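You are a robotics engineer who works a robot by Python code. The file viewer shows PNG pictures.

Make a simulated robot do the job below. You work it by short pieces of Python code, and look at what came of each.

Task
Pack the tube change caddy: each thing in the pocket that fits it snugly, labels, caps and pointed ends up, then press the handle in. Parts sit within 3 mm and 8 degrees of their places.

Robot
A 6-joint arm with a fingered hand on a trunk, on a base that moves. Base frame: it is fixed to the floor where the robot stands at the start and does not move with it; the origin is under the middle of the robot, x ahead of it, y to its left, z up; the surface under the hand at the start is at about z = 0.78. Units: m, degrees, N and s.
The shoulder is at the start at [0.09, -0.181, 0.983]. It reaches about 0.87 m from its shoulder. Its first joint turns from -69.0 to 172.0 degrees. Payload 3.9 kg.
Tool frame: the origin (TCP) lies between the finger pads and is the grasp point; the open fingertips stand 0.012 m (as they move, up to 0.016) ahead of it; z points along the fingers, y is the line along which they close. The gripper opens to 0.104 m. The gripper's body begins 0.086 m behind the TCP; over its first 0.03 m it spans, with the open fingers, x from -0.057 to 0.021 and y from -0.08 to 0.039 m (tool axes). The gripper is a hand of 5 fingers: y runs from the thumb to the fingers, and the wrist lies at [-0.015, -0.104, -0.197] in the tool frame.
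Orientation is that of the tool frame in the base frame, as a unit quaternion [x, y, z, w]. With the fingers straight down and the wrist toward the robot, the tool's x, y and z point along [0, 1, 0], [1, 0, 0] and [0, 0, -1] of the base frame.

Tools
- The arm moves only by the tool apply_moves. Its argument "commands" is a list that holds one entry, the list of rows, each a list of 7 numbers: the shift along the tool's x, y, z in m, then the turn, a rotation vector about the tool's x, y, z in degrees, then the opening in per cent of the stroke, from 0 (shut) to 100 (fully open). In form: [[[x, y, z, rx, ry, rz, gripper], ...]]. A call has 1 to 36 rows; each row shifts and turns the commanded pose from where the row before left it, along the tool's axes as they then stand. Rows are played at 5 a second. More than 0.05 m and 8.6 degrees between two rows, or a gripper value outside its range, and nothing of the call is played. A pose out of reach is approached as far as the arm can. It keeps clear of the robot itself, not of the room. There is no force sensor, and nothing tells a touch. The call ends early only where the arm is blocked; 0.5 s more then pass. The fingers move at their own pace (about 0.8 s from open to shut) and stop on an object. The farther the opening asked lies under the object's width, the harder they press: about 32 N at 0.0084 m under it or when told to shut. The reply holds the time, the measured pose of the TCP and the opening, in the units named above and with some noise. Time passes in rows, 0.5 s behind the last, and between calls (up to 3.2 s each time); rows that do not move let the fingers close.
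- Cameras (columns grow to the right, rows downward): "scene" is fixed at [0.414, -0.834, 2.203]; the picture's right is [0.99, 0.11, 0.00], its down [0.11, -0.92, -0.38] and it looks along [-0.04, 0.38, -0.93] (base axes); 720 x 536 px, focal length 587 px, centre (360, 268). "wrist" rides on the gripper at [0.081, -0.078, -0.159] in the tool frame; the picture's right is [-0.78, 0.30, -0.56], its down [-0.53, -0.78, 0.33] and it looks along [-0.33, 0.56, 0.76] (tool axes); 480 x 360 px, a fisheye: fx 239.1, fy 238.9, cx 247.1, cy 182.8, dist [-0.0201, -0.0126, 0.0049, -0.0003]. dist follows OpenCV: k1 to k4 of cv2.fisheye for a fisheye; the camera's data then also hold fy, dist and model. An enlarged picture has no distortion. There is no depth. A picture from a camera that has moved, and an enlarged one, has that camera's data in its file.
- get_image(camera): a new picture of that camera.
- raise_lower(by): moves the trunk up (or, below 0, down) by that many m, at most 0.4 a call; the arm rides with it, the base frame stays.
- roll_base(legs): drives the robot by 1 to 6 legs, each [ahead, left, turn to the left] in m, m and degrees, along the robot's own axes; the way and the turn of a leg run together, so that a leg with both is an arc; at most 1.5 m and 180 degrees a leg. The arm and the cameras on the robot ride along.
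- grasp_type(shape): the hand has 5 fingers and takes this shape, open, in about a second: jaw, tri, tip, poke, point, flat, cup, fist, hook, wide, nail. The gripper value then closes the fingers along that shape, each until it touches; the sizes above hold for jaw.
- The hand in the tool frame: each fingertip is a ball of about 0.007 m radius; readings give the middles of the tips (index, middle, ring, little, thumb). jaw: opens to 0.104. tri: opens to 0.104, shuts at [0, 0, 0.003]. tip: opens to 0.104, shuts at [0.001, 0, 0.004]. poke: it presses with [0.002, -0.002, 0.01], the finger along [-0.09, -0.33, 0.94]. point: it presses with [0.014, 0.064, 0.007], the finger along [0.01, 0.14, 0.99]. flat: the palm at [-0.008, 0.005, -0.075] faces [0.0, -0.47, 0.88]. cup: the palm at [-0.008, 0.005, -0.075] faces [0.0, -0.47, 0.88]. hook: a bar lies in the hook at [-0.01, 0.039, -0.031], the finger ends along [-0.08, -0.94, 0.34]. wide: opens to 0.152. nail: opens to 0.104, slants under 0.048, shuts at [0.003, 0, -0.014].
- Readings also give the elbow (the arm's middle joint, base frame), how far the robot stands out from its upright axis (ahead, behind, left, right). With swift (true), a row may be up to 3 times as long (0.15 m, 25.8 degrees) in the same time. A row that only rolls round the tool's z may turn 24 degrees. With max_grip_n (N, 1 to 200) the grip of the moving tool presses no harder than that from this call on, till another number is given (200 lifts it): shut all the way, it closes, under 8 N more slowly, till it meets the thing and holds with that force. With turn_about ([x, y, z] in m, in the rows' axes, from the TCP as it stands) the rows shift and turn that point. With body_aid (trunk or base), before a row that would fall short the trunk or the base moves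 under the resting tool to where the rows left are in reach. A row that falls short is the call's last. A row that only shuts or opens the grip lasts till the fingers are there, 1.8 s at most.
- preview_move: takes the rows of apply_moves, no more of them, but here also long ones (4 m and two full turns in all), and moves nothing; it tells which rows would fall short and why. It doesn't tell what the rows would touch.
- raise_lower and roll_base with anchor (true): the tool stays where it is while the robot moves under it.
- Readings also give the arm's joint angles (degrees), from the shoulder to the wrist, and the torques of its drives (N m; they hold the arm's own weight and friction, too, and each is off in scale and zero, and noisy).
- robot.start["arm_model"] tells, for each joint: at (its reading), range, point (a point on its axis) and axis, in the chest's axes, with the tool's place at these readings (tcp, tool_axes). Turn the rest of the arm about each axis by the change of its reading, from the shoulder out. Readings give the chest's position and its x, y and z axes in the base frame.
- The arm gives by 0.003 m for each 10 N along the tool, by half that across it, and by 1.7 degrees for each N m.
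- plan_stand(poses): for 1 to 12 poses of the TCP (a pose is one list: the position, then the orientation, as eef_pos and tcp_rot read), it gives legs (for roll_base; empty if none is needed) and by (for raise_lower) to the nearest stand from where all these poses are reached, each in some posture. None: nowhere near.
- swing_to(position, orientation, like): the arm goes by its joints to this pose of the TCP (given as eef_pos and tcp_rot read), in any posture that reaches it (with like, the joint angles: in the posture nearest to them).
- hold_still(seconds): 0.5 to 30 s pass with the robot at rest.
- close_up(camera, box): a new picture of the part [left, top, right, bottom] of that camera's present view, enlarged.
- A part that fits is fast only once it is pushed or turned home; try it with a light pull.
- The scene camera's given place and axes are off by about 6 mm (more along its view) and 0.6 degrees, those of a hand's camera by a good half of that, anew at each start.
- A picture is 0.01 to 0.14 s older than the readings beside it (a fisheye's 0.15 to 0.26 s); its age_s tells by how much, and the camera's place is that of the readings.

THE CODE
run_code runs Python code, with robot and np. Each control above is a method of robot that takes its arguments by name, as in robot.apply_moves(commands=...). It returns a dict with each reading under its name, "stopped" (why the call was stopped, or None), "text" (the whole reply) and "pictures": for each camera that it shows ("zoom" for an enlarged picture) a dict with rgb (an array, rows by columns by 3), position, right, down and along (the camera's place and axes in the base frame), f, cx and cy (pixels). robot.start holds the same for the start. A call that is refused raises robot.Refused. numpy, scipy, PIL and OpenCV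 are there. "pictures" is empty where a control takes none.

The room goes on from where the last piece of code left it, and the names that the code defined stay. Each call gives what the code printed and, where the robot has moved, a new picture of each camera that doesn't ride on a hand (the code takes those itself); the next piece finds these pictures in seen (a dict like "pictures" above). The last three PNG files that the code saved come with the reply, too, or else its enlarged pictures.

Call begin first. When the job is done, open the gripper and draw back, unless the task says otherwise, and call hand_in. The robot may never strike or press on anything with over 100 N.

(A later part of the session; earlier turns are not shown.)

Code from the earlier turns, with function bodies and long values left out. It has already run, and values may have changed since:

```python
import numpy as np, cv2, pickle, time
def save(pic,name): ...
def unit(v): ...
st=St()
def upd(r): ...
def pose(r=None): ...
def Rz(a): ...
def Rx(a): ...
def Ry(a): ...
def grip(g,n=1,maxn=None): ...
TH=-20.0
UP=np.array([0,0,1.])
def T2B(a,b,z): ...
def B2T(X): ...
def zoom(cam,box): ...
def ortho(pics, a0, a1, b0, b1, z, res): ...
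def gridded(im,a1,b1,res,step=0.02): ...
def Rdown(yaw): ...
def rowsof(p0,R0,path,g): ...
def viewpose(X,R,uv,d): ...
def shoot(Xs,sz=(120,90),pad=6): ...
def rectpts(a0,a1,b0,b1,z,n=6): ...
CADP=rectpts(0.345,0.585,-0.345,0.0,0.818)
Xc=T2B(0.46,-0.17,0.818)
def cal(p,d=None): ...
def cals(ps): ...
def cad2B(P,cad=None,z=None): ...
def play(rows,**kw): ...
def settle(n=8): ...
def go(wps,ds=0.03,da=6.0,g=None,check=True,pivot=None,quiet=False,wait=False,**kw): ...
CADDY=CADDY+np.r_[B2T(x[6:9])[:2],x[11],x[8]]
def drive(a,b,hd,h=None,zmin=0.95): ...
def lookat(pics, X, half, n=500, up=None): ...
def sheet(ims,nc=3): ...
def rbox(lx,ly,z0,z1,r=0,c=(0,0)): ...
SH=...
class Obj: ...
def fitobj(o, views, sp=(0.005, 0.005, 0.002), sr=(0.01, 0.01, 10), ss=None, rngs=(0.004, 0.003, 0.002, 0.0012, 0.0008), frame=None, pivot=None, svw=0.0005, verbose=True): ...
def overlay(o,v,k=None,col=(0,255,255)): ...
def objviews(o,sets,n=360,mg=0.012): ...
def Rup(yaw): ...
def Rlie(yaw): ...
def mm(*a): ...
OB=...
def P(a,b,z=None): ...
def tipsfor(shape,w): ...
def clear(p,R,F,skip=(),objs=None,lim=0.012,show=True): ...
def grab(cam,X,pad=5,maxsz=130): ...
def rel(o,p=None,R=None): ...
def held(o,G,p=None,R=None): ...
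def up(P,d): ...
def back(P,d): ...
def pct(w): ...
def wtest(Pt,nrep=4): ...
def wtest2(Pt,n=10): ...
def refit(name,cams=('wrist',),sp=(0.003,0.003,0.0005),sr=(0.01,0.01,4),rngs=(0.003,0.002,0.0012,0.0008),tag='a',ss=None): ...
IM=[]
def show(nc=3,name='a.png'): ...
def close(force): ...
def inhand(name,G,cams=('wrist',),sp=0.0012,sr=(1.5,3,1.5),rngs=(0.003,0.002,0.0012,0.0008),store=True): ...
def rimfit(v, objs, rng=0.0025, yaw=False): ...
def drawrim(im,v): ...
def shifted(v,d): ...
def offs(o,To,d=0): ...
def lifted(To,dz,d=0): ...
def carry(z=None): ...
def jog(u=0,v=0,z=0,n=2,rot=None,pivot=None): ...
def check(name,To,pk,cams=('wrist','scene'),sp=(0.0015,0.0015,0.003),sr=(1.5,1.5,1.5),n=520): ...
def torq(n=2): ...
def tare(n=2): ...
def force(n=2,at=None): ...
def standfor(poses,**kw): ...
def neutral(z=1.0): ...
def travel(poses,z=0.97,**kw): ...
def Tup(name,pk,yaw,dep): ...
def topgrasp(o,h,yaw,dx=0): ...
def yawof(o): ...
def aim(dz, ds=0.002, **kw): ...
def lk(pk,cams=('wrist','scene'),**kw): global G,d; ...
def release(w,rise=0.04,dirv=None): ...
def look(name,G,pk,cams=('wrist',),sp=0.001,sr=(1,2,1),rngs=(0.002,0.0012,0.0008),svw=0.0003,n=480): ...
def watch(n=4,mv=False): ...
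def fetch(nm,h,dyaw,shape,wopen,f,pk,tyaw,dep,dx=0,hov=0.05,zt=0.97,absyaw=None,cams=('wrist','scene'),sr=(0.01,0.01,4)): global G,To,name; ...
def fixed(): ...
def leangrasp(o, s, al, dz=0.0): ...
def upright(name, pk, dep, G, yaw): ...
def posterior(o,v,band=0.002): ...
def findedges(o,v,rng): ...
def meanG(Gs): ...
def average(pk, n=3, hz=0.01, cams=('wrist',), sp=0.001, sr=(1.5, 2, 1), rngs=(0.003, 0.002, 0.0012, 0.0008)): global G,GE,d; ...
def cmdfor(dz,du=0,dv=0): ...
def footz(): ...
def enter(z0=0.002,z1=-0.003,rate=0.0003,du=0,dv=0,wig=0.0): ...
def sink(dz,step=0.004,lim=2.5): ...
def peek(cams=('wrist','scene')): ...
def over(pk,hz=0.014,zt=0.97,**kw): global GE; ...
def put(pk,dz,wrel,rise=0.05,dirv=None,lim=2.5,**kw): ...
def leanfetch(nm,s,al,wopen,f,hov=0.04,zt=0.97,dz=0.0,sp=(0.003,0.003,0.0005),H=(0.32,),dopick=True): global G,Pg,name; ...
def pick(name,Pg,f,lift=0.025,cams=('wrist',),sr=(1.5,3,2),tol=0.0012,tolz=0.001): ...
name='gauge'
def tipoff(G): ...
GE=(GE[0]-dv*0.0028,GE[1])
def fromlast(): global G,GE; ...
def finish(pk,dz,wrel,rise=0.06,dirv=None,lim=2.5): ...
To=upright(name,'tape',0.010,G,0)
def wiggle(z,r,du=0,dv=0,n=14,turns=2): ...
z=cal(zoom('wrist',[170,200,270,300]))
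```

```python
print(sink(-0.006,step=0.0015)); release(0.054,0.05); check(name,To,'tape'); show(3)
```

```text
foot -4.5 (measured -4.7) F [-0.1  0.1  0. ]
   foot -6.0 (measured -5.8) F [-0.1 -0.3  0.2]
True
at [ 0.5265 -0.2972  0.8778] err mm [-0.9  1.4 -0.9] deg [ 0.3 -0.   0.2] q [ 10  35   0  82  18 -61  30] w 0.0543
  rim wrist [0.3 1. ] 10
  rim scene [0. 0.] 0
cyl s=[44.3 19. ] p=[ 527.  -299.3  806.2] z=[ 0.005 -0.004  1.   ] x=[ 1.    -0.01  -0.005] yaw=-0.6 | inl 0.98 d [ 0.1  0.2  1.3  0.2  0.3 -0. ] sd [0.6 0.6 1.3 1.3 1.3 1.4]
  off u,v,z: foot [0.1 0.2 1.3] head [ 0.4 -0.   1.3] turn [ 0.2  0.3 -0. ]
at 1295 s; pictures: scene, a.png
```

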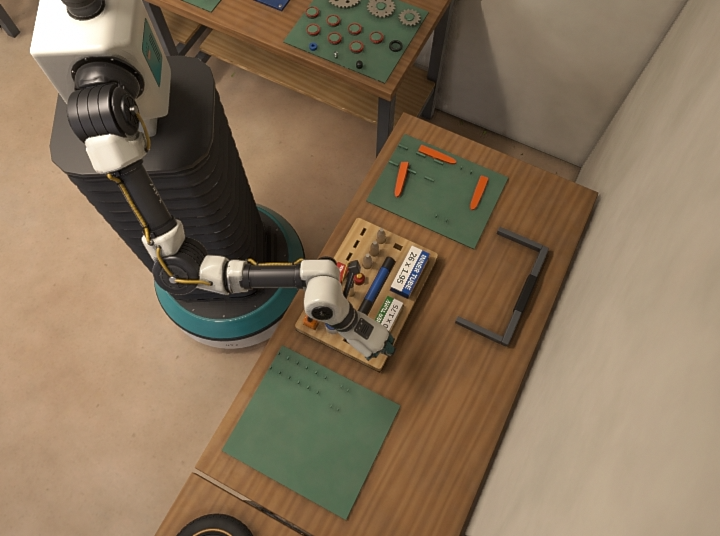

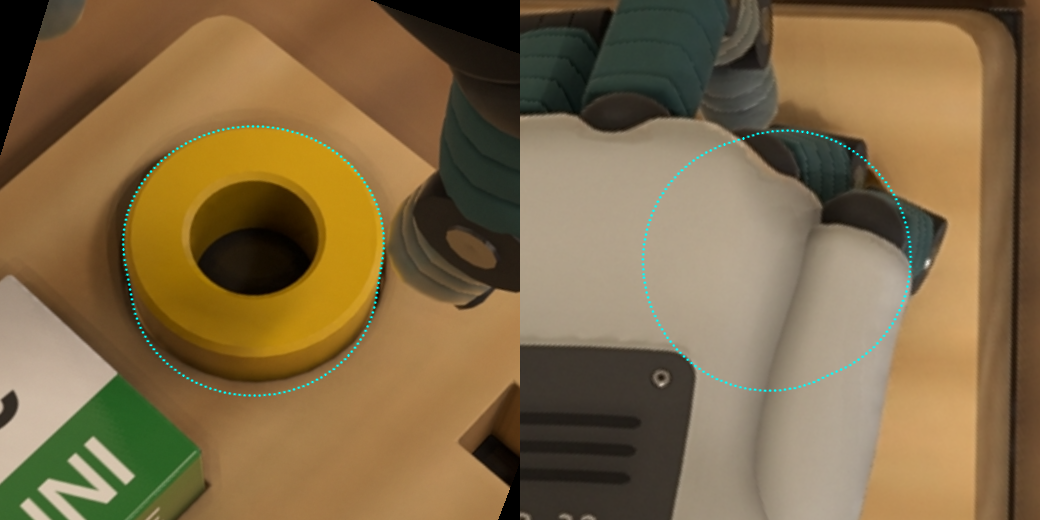

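```python
neutral(0.99)
XL=T2B(0.42,0.23,0.79); VLL=[(30,10,0,0.27),(30,-25,10,0.33),(20,0,-30,0.26),(70,0,5,0.28),(-10,-10,10,0.30)]
def takeviews(lst,X=Xc,pts=None,uv=(140,185),store=None,sz=(160,120),zmin=0.915):
    for yaw,rx,ry,d in lst:
        R=Rdown(yaw)@Rx(rx)@Ry(ry); p,R=viewpose(X,R,uv,d)
        c=clear(p,R,st.last['fingertips'],lim=0.03,show=False)
        if p[2]<zmin or c: print('low, skip',yaw,rx,ry,p[2],c); continue
        try: go((p,R),ds=0.04,da=8,wait=True)
        except RuntimeError as ex: print('skip',ex); continue
        settle(); store.append(shoot(CADP if pts is None else pts,sz))
ps=[viewpose(XL,Rdown(y)@Rx(rx)@Ry(ry),(140,185),d) for y,rx,ry,d in VLL]; print([B2T(p[0]) for p in ps])
s=standfor(ps); drive(*s); upd(robot.grasp_type(shape='tip')); grip(25)
VL2=[]; takeviews(VLL,X=XL,pts=rectpts(0.335,0.51,0.11,0.315,0.79),store=VL2,sz=(110,110),zmin=0.875)
SL=[cals(v['tiles']) for v in VL2]
save(sheet([lookat(s,XL,0.12,600) for s in SL],3),'a.png')
```

```text
[array([0.4614, 0.15  , 0.8844]), array([0.3974, 0.0827, 0.8898]), array([0.4166, 0.1903, 0.9067]), array([0.5046, 0.1736, 0.8833]), array([0.3529, 0.1297, 0.8855])]
(-0.2, -0.09, 70.0, 0.32) 12.1 [ 14.  38.  77.  22. -71.  34.] [ -3.  17.  99. -28. -80.  87.]
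base [-0.203 -0.092 69.4  ] trunk 0.316 tcp [0.4499 0.1846 0.9872]
at [0.4602 0.1502 0.8861] err mm [-1.3  0.2  1.7] deg [-0.1  0.3  0. ] q [ 14  39   0  78  22 -73  34] w 0.0271
at [0.3968 0.0814 0.8901] err mm [-0.6 -1.3  0.3] deg [-0.   0.1 -0. ] q [-34  50   0  99 -36 -34 110] w 0.0272
at [0.4165 0.1901 0.9074] err mm [-0.1 -0.2  0.7] deg [-0.1 -0.3 -0.1] q [ 27  15   0  67 -32 -84  35] w 0.0272
at [0.5055 0.1754 0.8836] err mm [0.9 1.8 0.3] deg [-0.1  0.3 -0. ] q [ 26  44   0  56  59 -59 -27] w 0.0272
at [0.3522 0.1277 0.8881] err mm [-0.7 -2.   2.6] deg [ 0.1  0.  -0.1] q [ -3  18   0 100 -28 -82  86] w 0.0272
at 1320 s; pictures: scene, a.png
```

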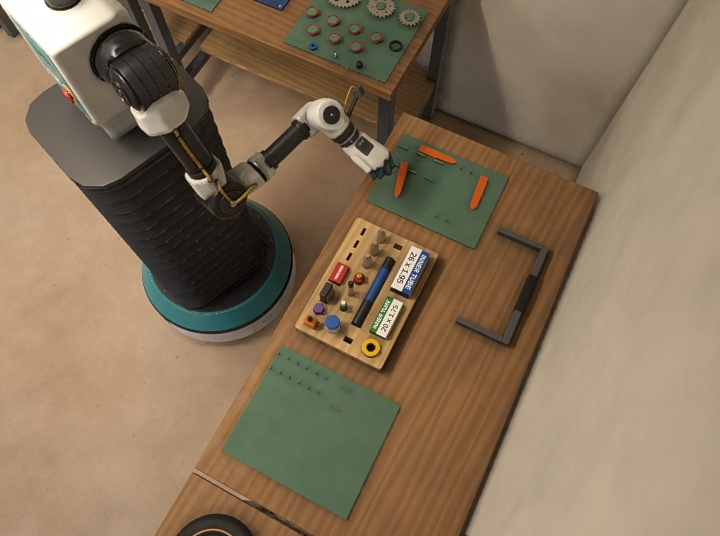

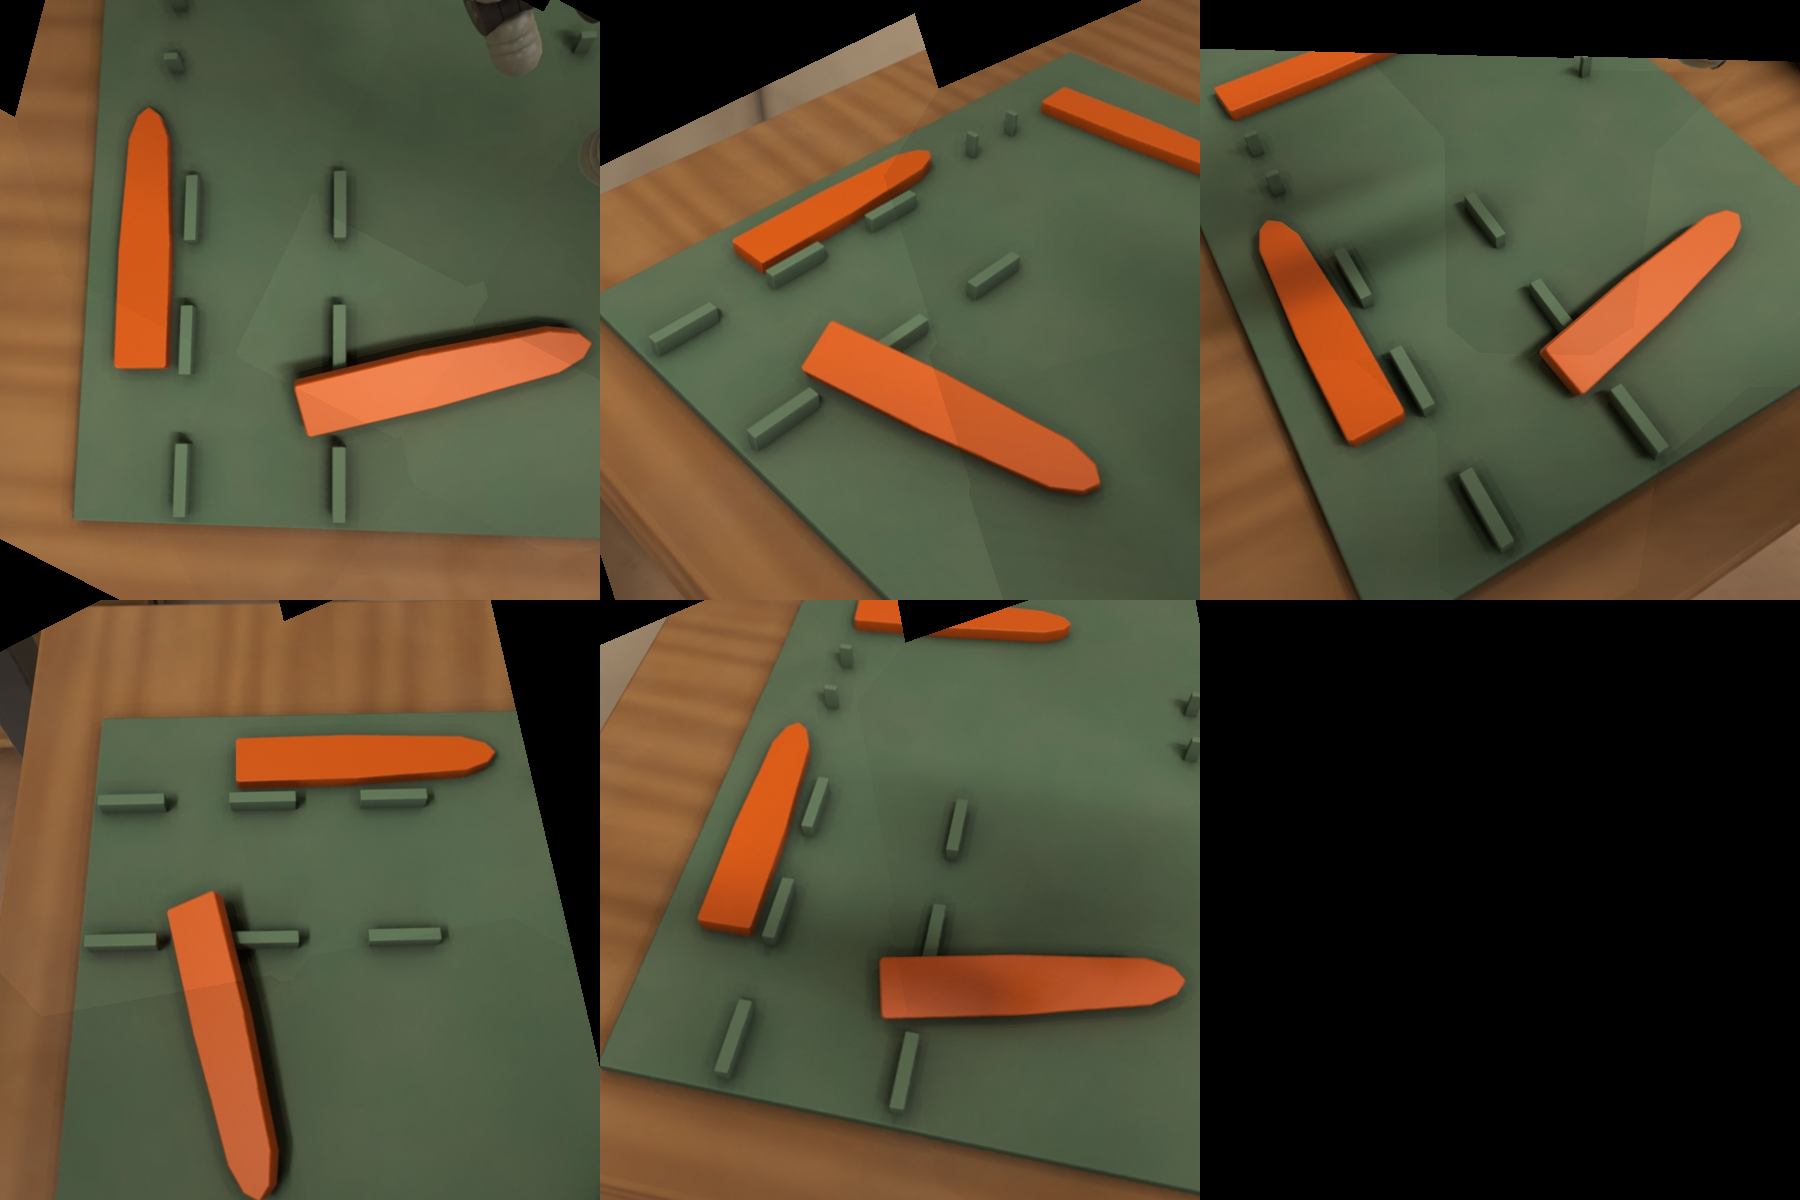

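```python
SH['lever']=lambda s:[np.array([[x*w/2,y*s[1]/2,z] for w,z in [(s[0],0),(s[0],s[5]),(s[3],s[2]-0.014),(s[4],s[2]-0.004),(0.003,s[2])] for x in(-1,1) for y in(-1,1)])]
LS=mm(22,7,112,17,10,50)
for n in ('L1','L2','L3'): OB[n].s=LS.copy()
OB['L3'].R=Rlie(-77)@Rz(25); OB['L3'].p=P(377,229,793); print(OB['L3'])
rows=[]
o=OB['L1']; o.p[2]=0.789; vs=objviews(o,SL,360,0.008); o=fitobj(o,vs,ss=mm(0.5,0.7,2,2,2,10),sr=(0.3,0.3,3),svw=0.001); OB['L1']=o; rows+=[overlay(o,v,k) for k,v in enumerate(vs)]
LS=o.s.copy(); OB['L3'].s=LS.copy(); OB['L2'].s=LS.copy()
o=OB['L3']; vs=objviews(o,SL,360,0.008); o=fitobj(o,vs,sr=(4,12,4),svw=0.001); OB['L3']=o; rows+=[overlay(o,v,k) for k,v in enumerate(vs)]
V=o.parts()[0]; print('L3 lowest z',np.sort(V[:,2])[:5])
RIB={}
for a in (347,403,460):
    for b in (216,279):
        o=Obj('box',mm(28,5,6),P(a,b,785.5),Rup(-0.8)); vs=objviews(o,SL,200,0.008); o=fitobj(o,vs,ss=mm(1,1,2),sp=(0.003,0.003,0.0003),sr=(0.01,0.01,0.5),svw=0.001); RIB[a,b]=o
        if (a,b)==(347,279): rows+=[cv2.resize(overlay(o,v,k),(360,360)) for k,v in enumerate(vs)]
save(sheet(rows,5),'a.png')
```

```text
lever s=[ 22.   7. 112.  17.  10.  50.] p=[377. 229. 793.] z=[ 0.225 -0.974  0.   ] x=[0.883 0.204 0.423] yaw=13.0
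lever s=[ 22.    6.3 111.4  17.1  10.5  48.8] p=[394.1 295.2 789.2] z=[ 1.     0.    -0.003] x=[-0.     1.    -0.015] yaw=90.0 | inl 0.89 d [ 0.  -0.1  0.2  0.   0.1  0.1] sd [0.5 0.5 0.9 0.3 0.2 0.1]
lever s=[ 22.    6.3 111.4  17.1  10.5  48.8] p=[377.4 229.6 795.9] z=[ 0.226 -0.974 -0.02 ] x=[0.936 0.211 0.281] yaw=12.7 | inl 0.87 d [ 0.4  0.6  2.9 -0.8  8.7  0.1] sd [0.4 0.4 0.4 0.4 1.6 0.1]
L3 lowest z [0.7885 0.7888 0.7892 0.7898 0.7902]
box s=[28.8  5.   1. ] p=[345.9 216.1 785.4] z=[0. 0. 1.] x=[ 1.    -0.012  0.   ] yaw=-0.7 | inl 0.75 d [-1.1  0.1 -0.1  0.   0.   0.1] sd [0.6 0.5 0.3 0.  0.  0.3]
box s=[28.6  4.5  1.3] p=[346.8 279.8 785.4] z=[0. 0. 1.] x=[ 1.    -0.013  0.   ] yaw=-0.7 | inl 0.66 d [-0.2  0.8 -0.1  0.   0.   0.1] sd [0.6 0.5 0.3 0.  0.  0.4]
box s=[28.7  3.5  4.7] p=[404.7 217.7 785.5] z=[0. 0. 1.] x=[ 1.    -0.015  0.   ] yaw=-0.9 | inl 0.56 d [ 1.7  1.7 -0.   0.   0.  -0.1] sd [0.7 0.5 0.3 0.  0.  0.4]
box s=[28.   4.7  3.7] p=[407.  280.5 785.5] z=[0. 0. 1.] x=[ 1.    -0.011  0.   ] yaw=-0.6 | inl 0.61 d [4.  1.5 0.  0.  0.  0.2] sd [0.6 0.5 0.3 0.  0.  0.3]
box s=[27.9  3.4  4.8] p=[461.4 216.8 785.5] z=[0. 0. 1.] x=[ 1.    -0.014  0.   ] yaw=-0.8 | inl 0.57 d [ 1.4  0.8 -0.   0.   0.   0. ] sd [0.7 0.5 0.3 0.  0.  0.3]
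box s=[27.9  4.   4.7] p=[462.4 280.7 785.5] z=[0. 0. 1.] x=[ 1.    -0.009  0.   ] yaw=-0.5 | inl 0.51 d [2.4 1.7 0.  0.  0.  0.3] sd [0.8 0.5 0.3 0.  0.  0.4]
at 1320 s; pictures: a.png
```

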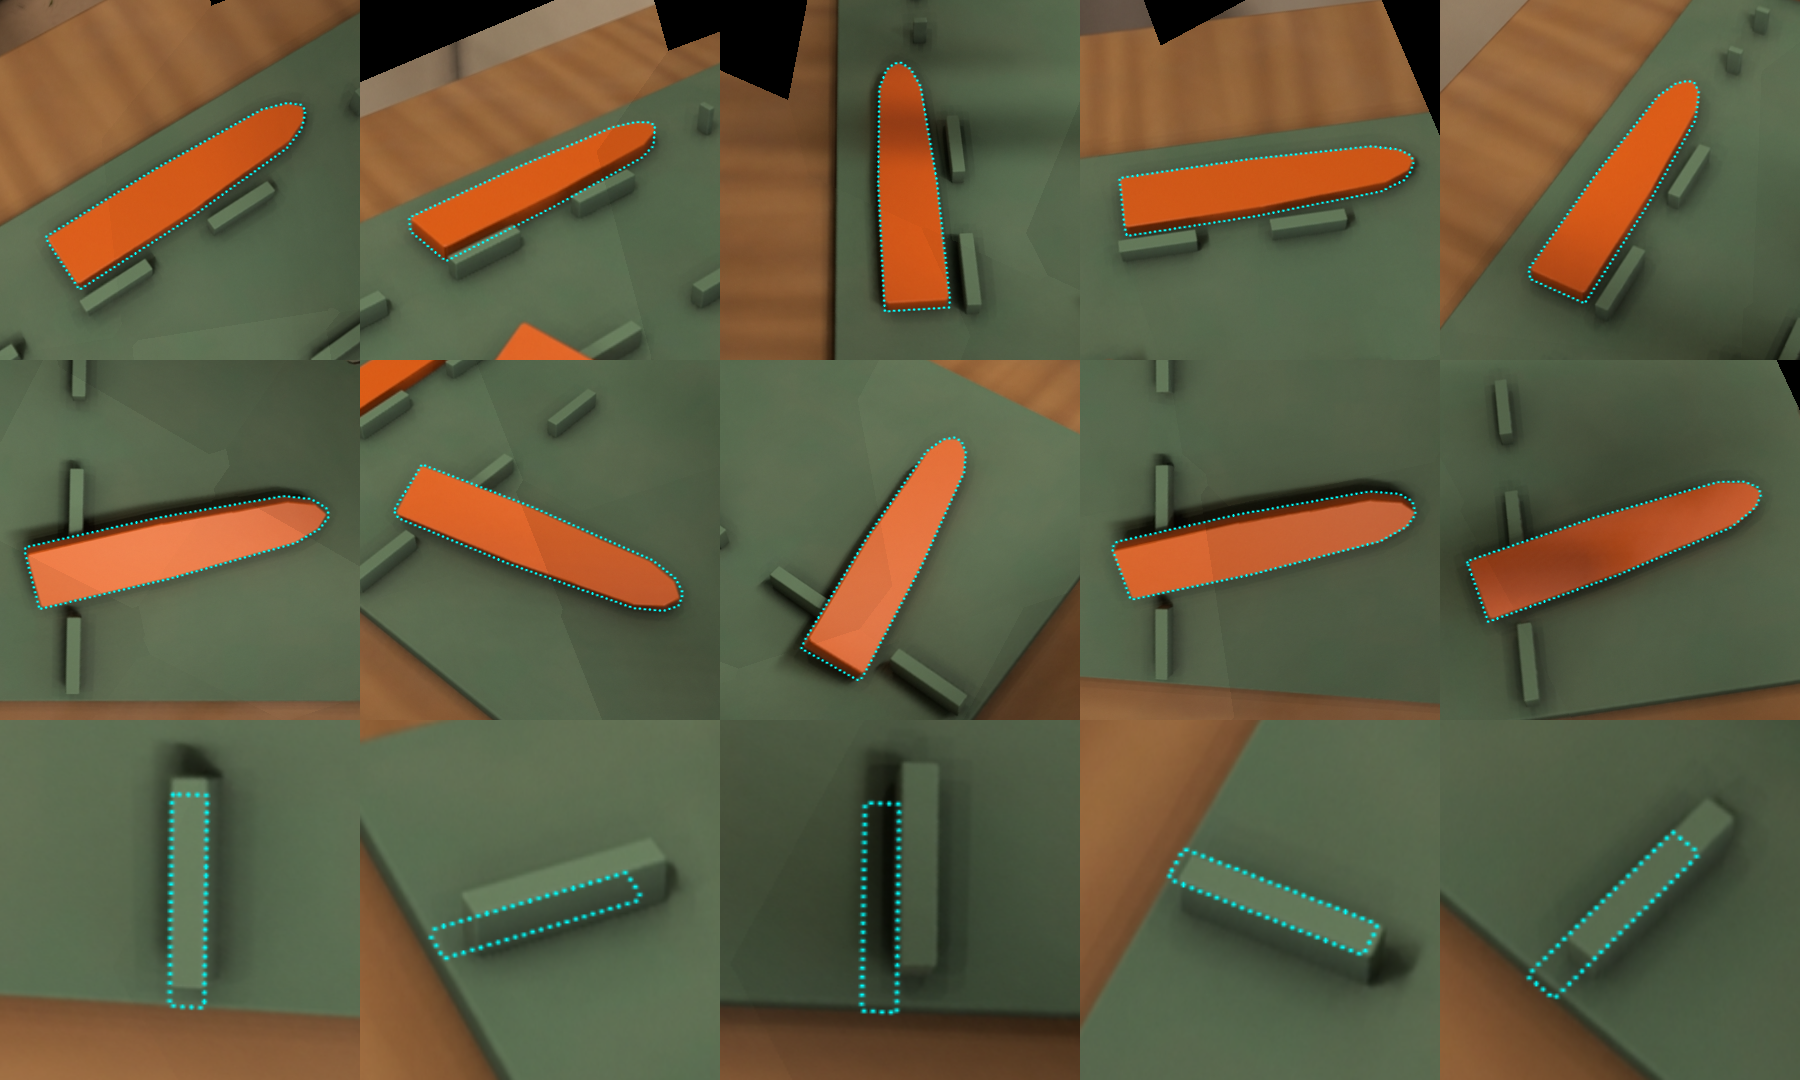

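```python
ims=[gridded(ortho(s,0.325,0.425,0.195,0.295,0.792,0.0002),0.425,0.295,0.0002,0.01) for s in SL]
save(sheet(ims,3),'a.png')
print([B2T(s[0]['position']) for s in SL])
```

```text
[array([0.3772, 0.1972, 1.057 ]), array([0.2458, 0.0546, 1.0156]), array([0.2924, 0.307 , 1.006 ]), array([0.416 , 0.1249, 1.0538]), array([0.2559, 0.198 , 1.0469])]
at 1320 s; pictures: a.png
```

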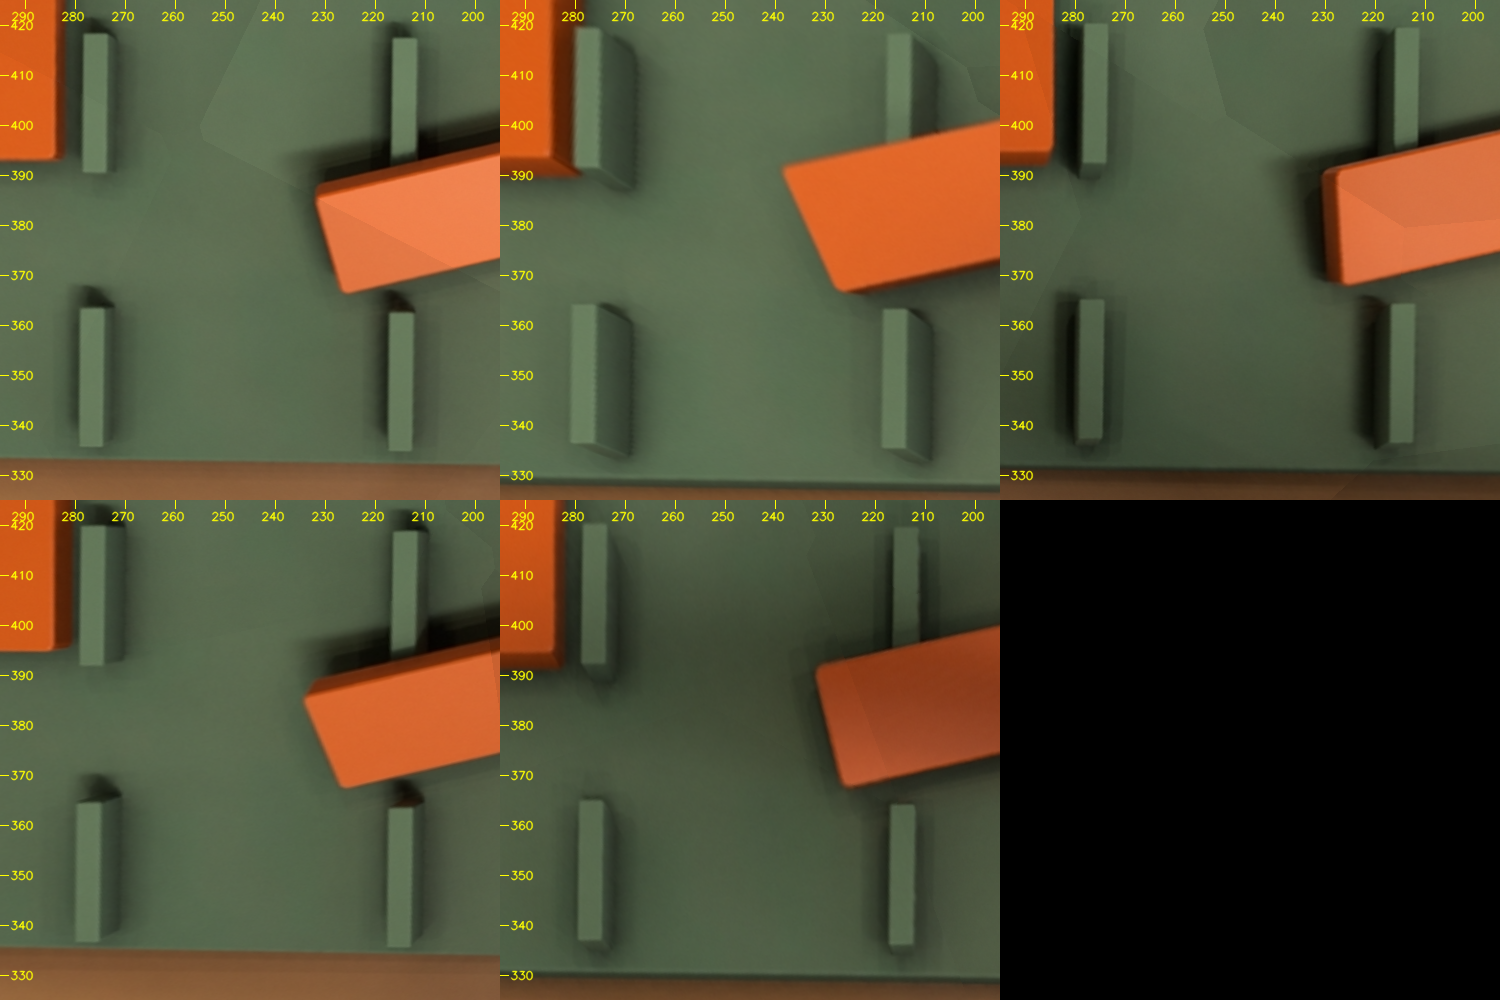

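```python
def _fixed():
    Rc=Rz(TH+CADDY[2]); out={'caddy':[rbox(0.232,0.338,0.781,CADDY[3])@Rc.T+cad2B([0,0],z=0)[0]]}; Rt=Rz(TH-0.8)
    out['matA']=[rbox(0.32,0.247,0.77,0.7857)@Rt.T+T2B(0.492,0.197,0)]; out['matB']=[rbox(0.325,0.28,0.77,0.7862)@Rt.T+T2B(0.482,-0.525,0)]
    out['table']=[rbox(0.62,2.0,0.7,0.7825)@Rt.T+T2B(0.6,-0.6,0)]; out['wall']=[rbox(0.1,2.5,0,2)@Rt.T+T2B(0.965,0,0)]
    for a,b in [(350.5,276.9),(405.5,276.3),(460.5,275.6),(349.7,214.9),(404.7,214.2),(459.7,213.5)]: out['rib%d_%d'%(a,b)]=[rbox(0.028,0.005,0.785,0.793)@Rt.T+T2B(a/1000,b/1000,0)]
    for a in (524,553):
        for b in (118,283): out['pp%d_%d'%(a,b)]=[rbox(0.004,0.006,0.785,0.796)@Rt.T+T2B(a/1000,b/1000,0)]
    return out
o=OB['L3']; o.R=Rlie(-77)@Rx(1.0)@Rz(28); o.p=P(377.4,228.5,794.2)
u=T2B(np.cos(np.radians(-77)),np.sin(np.radians(-77)),0); R=Rdown(103)
P0=(P(375.5,229,785.7+12+2.5)-u*(0.016+0.008),R); P1=(P0[0]+u*0.033,R)
F=tipsfor('tip',0.004); clear(*P0,F); clear(*P1,F,skip=['L3'])
hi=(np.r_[P0[0][:2],0.96],R); travel([hi,P0,P1],z=0.96)
go([hi,up(P0,0.03)],g=4); go(P0,ds=0.005,wait=True); tare()
go(P1,ds=0.002,wait=True); print(force())
go([(P1[0]-u*0.004,R),up((P1[0]-u*0.004,R),0.07)],ds=0.01,wait=True)
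v=lookat(grab('wrist',rectpts(0.34,0.44,0.07,0.24,0.79)),T2B(0.39,0.16,0.79),0.1,600); IM.append(v['rgb'])
IM.append(gridded(ortho(grab('scene',rectpts(0.33,0.45,0.07,0.3,0.79)),0.33,0.45,0.07,0.3,0.792,0.0003),0.45,0.3,0.0003,0.02)); show(2)
```

```text
clear: [(3.8, 'matA', 'ix3'), (6.0, 'rib350_276', 'ix3'), (6.6, 'L3', 'th3'), (7.0, 'table', 'ix3')]
  clear: [(3.8, 'matA', 'ix3'), (4.5, 'rib404_214', 'th3'), (7.0, 'table', 'ix3'), (9.0, 'rib349_214', 'th3')]
(-0.15, -0.09, 70.0, 0.32) 32.0 [ 18.  36.  94.  55. -79. -29.] [ 14.  30.  73.  56. -62. -48.]
base [-0.154 -0.087 69.4  ] trunk 0.316 tcp [0.4068 0.1298 0.9627]
at [0.368  0.2542 0.8304] err mm [-2.1  1.8  0.2] deg [ 0.   0.1 -0.1] q [ 17  27   0  78  50 -67 -43] w 0.003
at [0.3696 0.2526 0.8002] err mm [-0.5  0.3 -0. ] deg [-0.  -0.  -0.1] q [ 18  26   0  72  51 -64 -47] w 0.003
at [0.3762 0.2221 0.8002] err mm [-1.3  1.8 -0. ] deg [ 0.1 -0.  -0.1] q [ 13  30   0  76  55 -63 -46] w 0.003
[-0.2 -0.1  0.8]
at [0.3756 0.2243 0.8704] err mm [-1.   0.2  0.2] deg [ 0.1 -0.  -0.1] q [ 11  35   0  89  56 -69 -36] w 0.003
at 1342 s; pictures: scene, a.png
```

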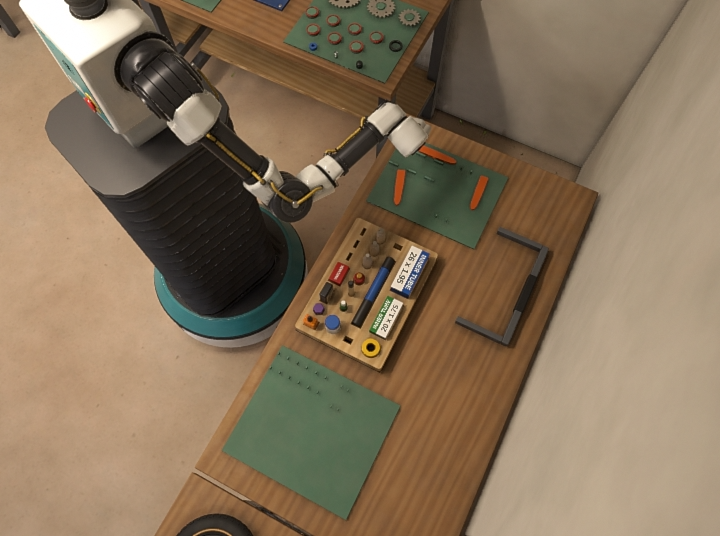

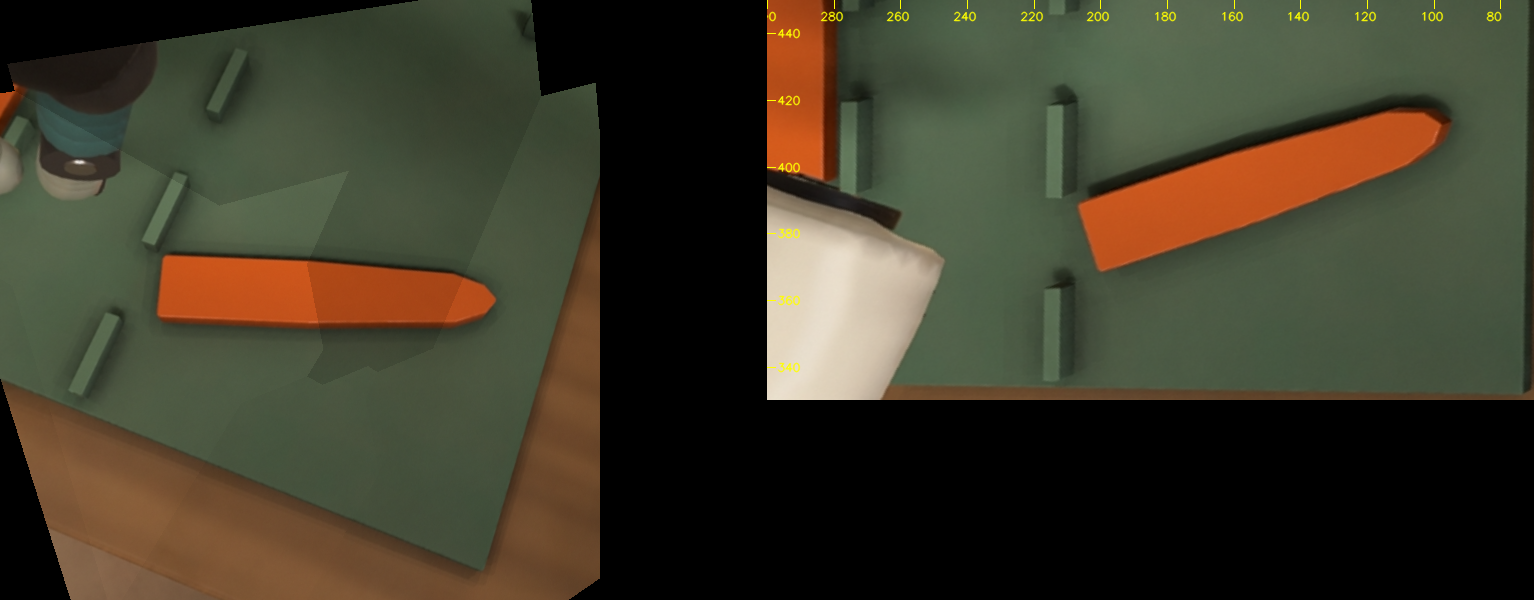

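```python
name='L3'; OB[name]=Obj('lever',LS,P(379,203,788.9),Rlie(-72))
def nailpose(o,s,h):
    # tips' middles h over the mat, at s along the lever; pointed end toward the tool's -x
    u=unit(o.R[:,2]*[1,1,0]); x=-u; z=-UP; R=np.stack([x,np.cross(z,x),z],1); c=o.p+o.R[:,2]*s
    return np.r_[c[:2],0.7857+h]-R@mm(2,0,-14),R
Pn=nailpose(OB[name],0.05,0.05); hi=(np.r_[Pn[0][:2],0.96],Pn[1])
travel([hi,nailpose(OB[name],0.05,0.004)],z=0.96); upd(robot.grasp_type(shape='nail')); go([hi,Pn],g=pct(0.033),wait=True); print(st.last['fingertips'],st.last['gripper_width'])
o=refit(name,cams=('wrist','scene'),sp=(0.003,0.003,0.0003),sr=(0.01,0.01,3))
go(nailpose(o,0.05,0.014),ds=0.008,wait=True); tare()
for h in (0.011,0.009,0.007,0.0055,0.004):
    go(nailpose(o,0.05,h),ds=0.001,wait=True,quiet=True,check=False); F=force(); print(h,F,B2T(pose()[0]),np.array(st.last['fingertips'])[[0,4]].tolist())
    if F[2]>2.0: break
def handshot(n=500,half=0.05,c=mm(0,0,-5)):
    p,R=pose(); X=p+R@c; ps=grab('wrist',np.array([X+d*half*0.8 for d in np.r_[np.eye(3),-np.eye(3)]]),maxsz=200); IM.append(lookat(ps,X,half,n)['rgb'])
handshot(); show()
```

```text
(-0.25, -0.03, 60.0, 0.32) 27.8 [ 14.  31.  96.   6. -81.  43.] [ 14.  20.  63.  -6. -49.  45.]
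base [-0.248 -0.033 60.4  ] trunk 0.316 tcp [0.3213 0.1918 0.9612]
at [0.3957 0.1506 0.8204] err mm [ 0.6 -2.9 -1.3] deg [0.2 0.2 0.1] q [ 10  24   0  77  -2 -60  44] w 0.0334
[[0.0012, 0.0244, -0.0142], [-0.0091, -0.0044, -0.047], [-0.0254, -0.0073, -0.0553], [-0.0361, -0.0088, -0.062], [0.0017, -0.0243, -0.0145]] 0.0334
lever s=[ 22.    6.3 111.4  17.1  10.5  48.8] p=[377.9 204.5 788.9] z=[ 0.306 -0.952  0.   ] x=[0.952 0.306 0.   ] yaw=17.8 | inl 0.87 d [-1.2  1.5  0.   0.   0.  -0.2] sd [0.4 0.4 0.3 0.  0.  0.1]
at [0.3937 0.1533 0.786 ] err mm [-0.2 -1.7  0.3] deg [0.2 0.2 0.2] q [ 12  21   0  69  -4 -53  45] w 0.0334
0.011 [ 0. -0. -0.] [0.3947 0.1545 0.7828] [[0.0012, 0.0244, -0.0142], [0.0017, -0.0243, -0.0145]]
0.009 [-0.1 -0.   0.1] [0.3946 0.1553 0.7819] [[0.0012, 0.0244, -0.0142], [0.0017, -0.0243, -0.0145]]
0.007 [0.7 0.9 2.2] [0.3945 0.1555 0.7791] [[0.002, 0.0231, -0.0132], [0.0017, -0.0243, -0.0145]]
at 1362 s; pictures: scene, a.png
```

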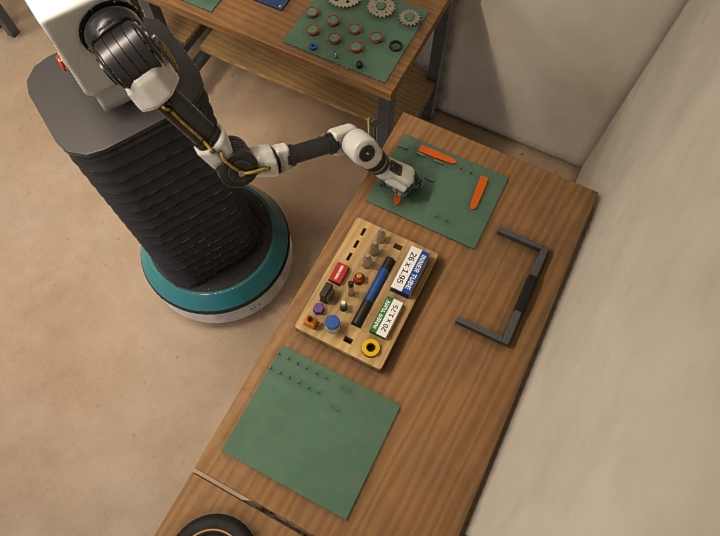

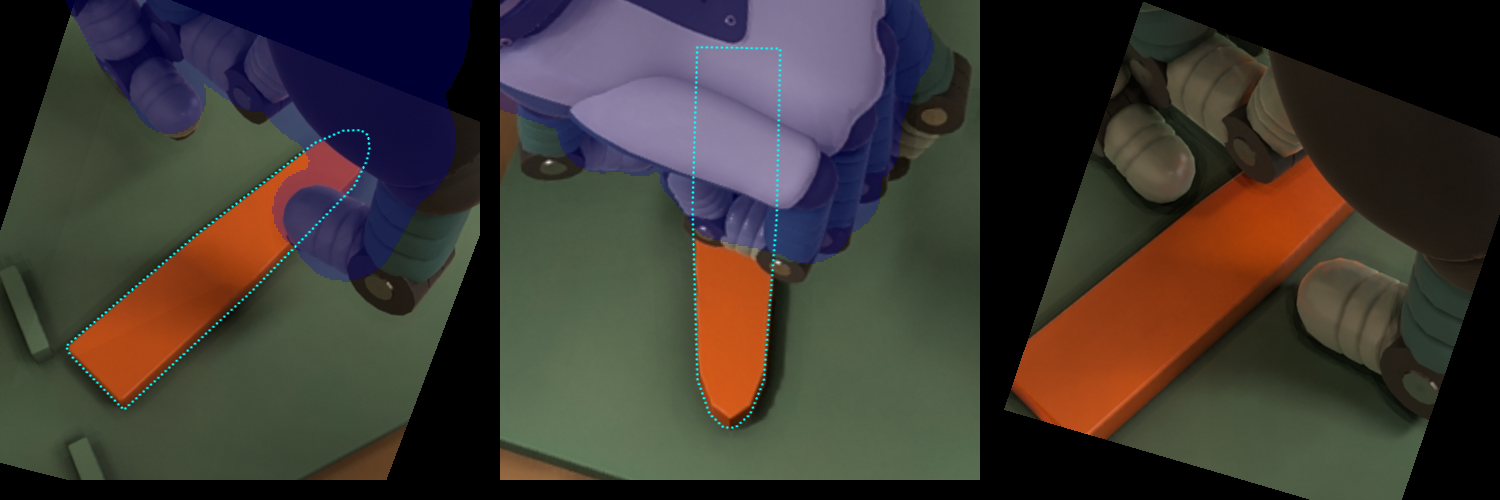

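```python
go(nailpose(o,0.05,0.0055),ds=0.001,wait=True,quiet=True,check=False); print(force())
G=rel(OB[name]); grip(0,1,5); print(st.last['gripper_width'],np.array(st.last['fingertips'])[[0,4]].tolist()); settle(); print(force()); handshot()
go(up(st.cmd,0.016),ds=0.008,check=False,wait=True); print(st.last['gripper_width'],np.array(st.last['fingertips'])[[0,4]].tolist()); handshot()
G=inhand(name,G,cams=('wrist','scene'),sp=(0.002,0.002,0.003),sr=(8,4,4),rngs=(0.005,0.003,0.002,0.001)); show(2)
```

```text
[ 1.2 -0.1  4.2]
0.0194 [[0.003, 0.0161, -0.0145], [0.0023, -0.0177, -0.0149]]
[0.3 0.2 4.1]
at [0.3949 0.156  0.7922] err mm [ 1.   0.9 -1. ] deg [0.  0.2 0.2] q [ 12  22   0  70  -4 -55  45] w 0.0176
0.0176 [[0.003, 0.0161, -0.0145], [0.0019, -0.0162, -0.0151]]
lever s=[ 22.    6.3 111.4  17.1  10.5  48.8] p=[377.3 204.5 800.3] z=[ 0.307 -0.952 -0.006] x=[0.949 0.306 0.08 ] yaw=17.9 | inl 0.85 d [-0.1 -0.2  1.9 -4.8  0.3 -0.1] sd [0.5 0.7 0.8 2.4 1.  0.4]
at 1369 s; pictures: scene, a.png
```

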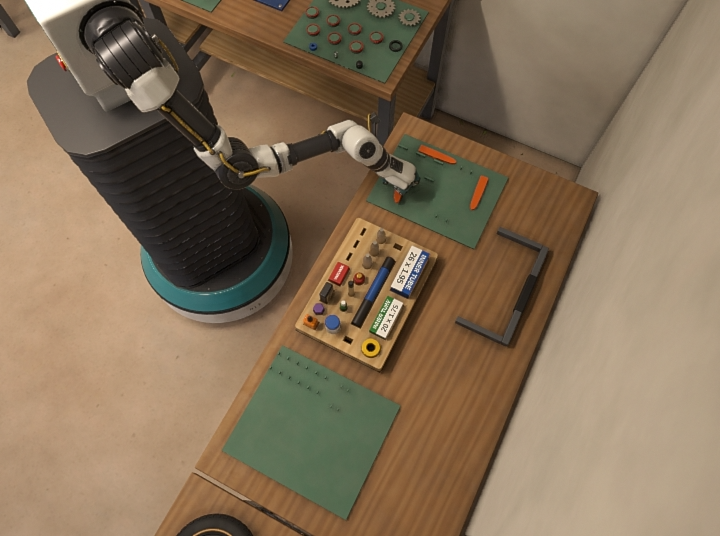

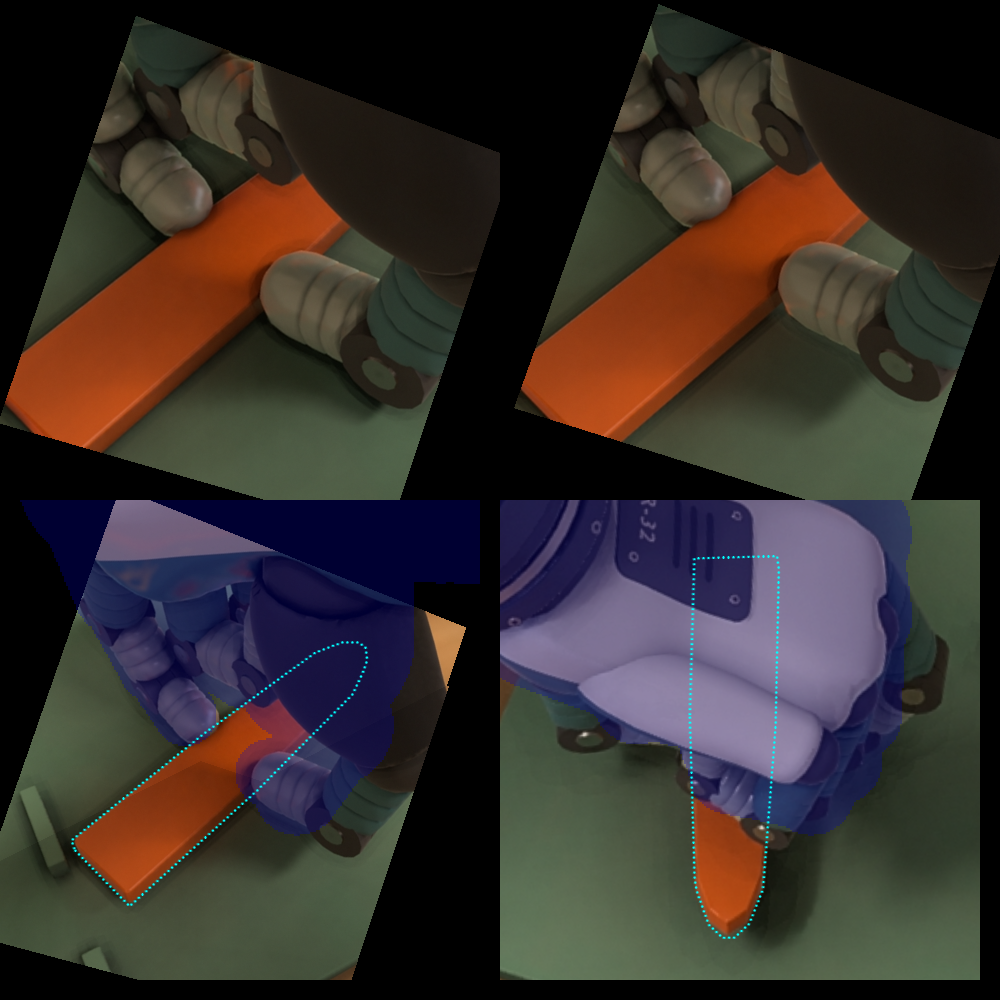

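```python
def toribs(zc=0.016):
    global G
    TR=Obj('lever',LS,P(350.8,298,793+3.2),Rlie(-90.7))
    Rt=nailpose(TR,0.05,0)[1]; o=held(OB[name],G); c=o.p+o.R[:,2]*0.05; off=pose()[1].T@(c-pose()[0])
    Pt=(TR.p+TR.R[:,2]*0.05-Rt@off,Rt)
    p,R=st.cmd; z=Pt[0][2]+zc
    go([(np.r_[p[:2],z],R),up(Pt,zc)],ds=0.012,da=4,wait=True); print(st.last['gripper_width'])
    G=inhand(name,G,cams=('wrist','scene'),sp=0.0015,sr=(4,3,2)); o=held(OB[name],G); c=o.p+o.R[:,2]*0.05; off=pose()[1].T@(c-pose()[0])
    Pt=(TR.p+TR.R[:,2]*0.05-Rt@off,Rt); go(up(Pt,0.004),ds=0.003,wait=True); tare()
    for h in (0.002,0.0005,-0.001):
        go(up(Pt,h),ds=0.001,check=False,wait=True,quiet=True); F=force(); print(h,F)
        if F[2]>0.8: break
    grip(pct(0.034),2); settle(); go(up(st.cmd,0.045),ds=0.008,check=False,wait=True); OB[name]=TR
    refit(name,cams=('wrist','scene'),sp=(0.003,0.003,0.001),sr=(0.5,0.5,3))
toribs(); show(2)
```

```text
at [0.3515 0.2469 0.8048] err mm [-0.5  0.5  0.4] deg [0.  0.2 0.2] q [ 25   8   0  57 -27 -64  67] w 0.0174
0.0174
lever s=[ 22.    6.3 111.4  17.1  10.5  48.8] p=[351.6 299.2 811.8] z=[-0.011 -1.    -0.001] x=[ 0.998 -0.011  0.064] yaw=-0.6 | inl 0.89 d [ 0.7  1.3  0.7  0.9 -0.3 -0.1] sd [0.4 0.6 0.6 2.4 0.8 0.4]
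at [0.3503 0.2452 0.793 ] err mm [-0.2 -0.4 -0.1] deg [0.1 0.2 0.2] q [ 25   7   0  54 -28 -62  68] w 0.0174
0.002 [-0.2  0.   0.2]
0.0005 [ 0.1 -0.   0. ]
-0.001 [-0.2  0.2  1.4]
at [0.3504 0.2466 0.8317] err mm [-0.1  1.  -1.4] deg [0.1 0.2 0.2] q [ 24   8   0  64 -26 -70  64] w 0.0339
lever s=[ 22.    6.3 111.4  17.1  10.5  48.8] p=[351.2 298.7 796.9] z=[-0.006 -1.    -0.005] x=[ 1.    -0.006  0.002] yaw=-0.3 | inl 0.77 d [ 0.8  0.7  0.4  0.3 -0.1  0.4] sd [0.4 0.4 0.6 0.4 0.5 0.2]
at 1385 s; pictures: scene, a.png
```

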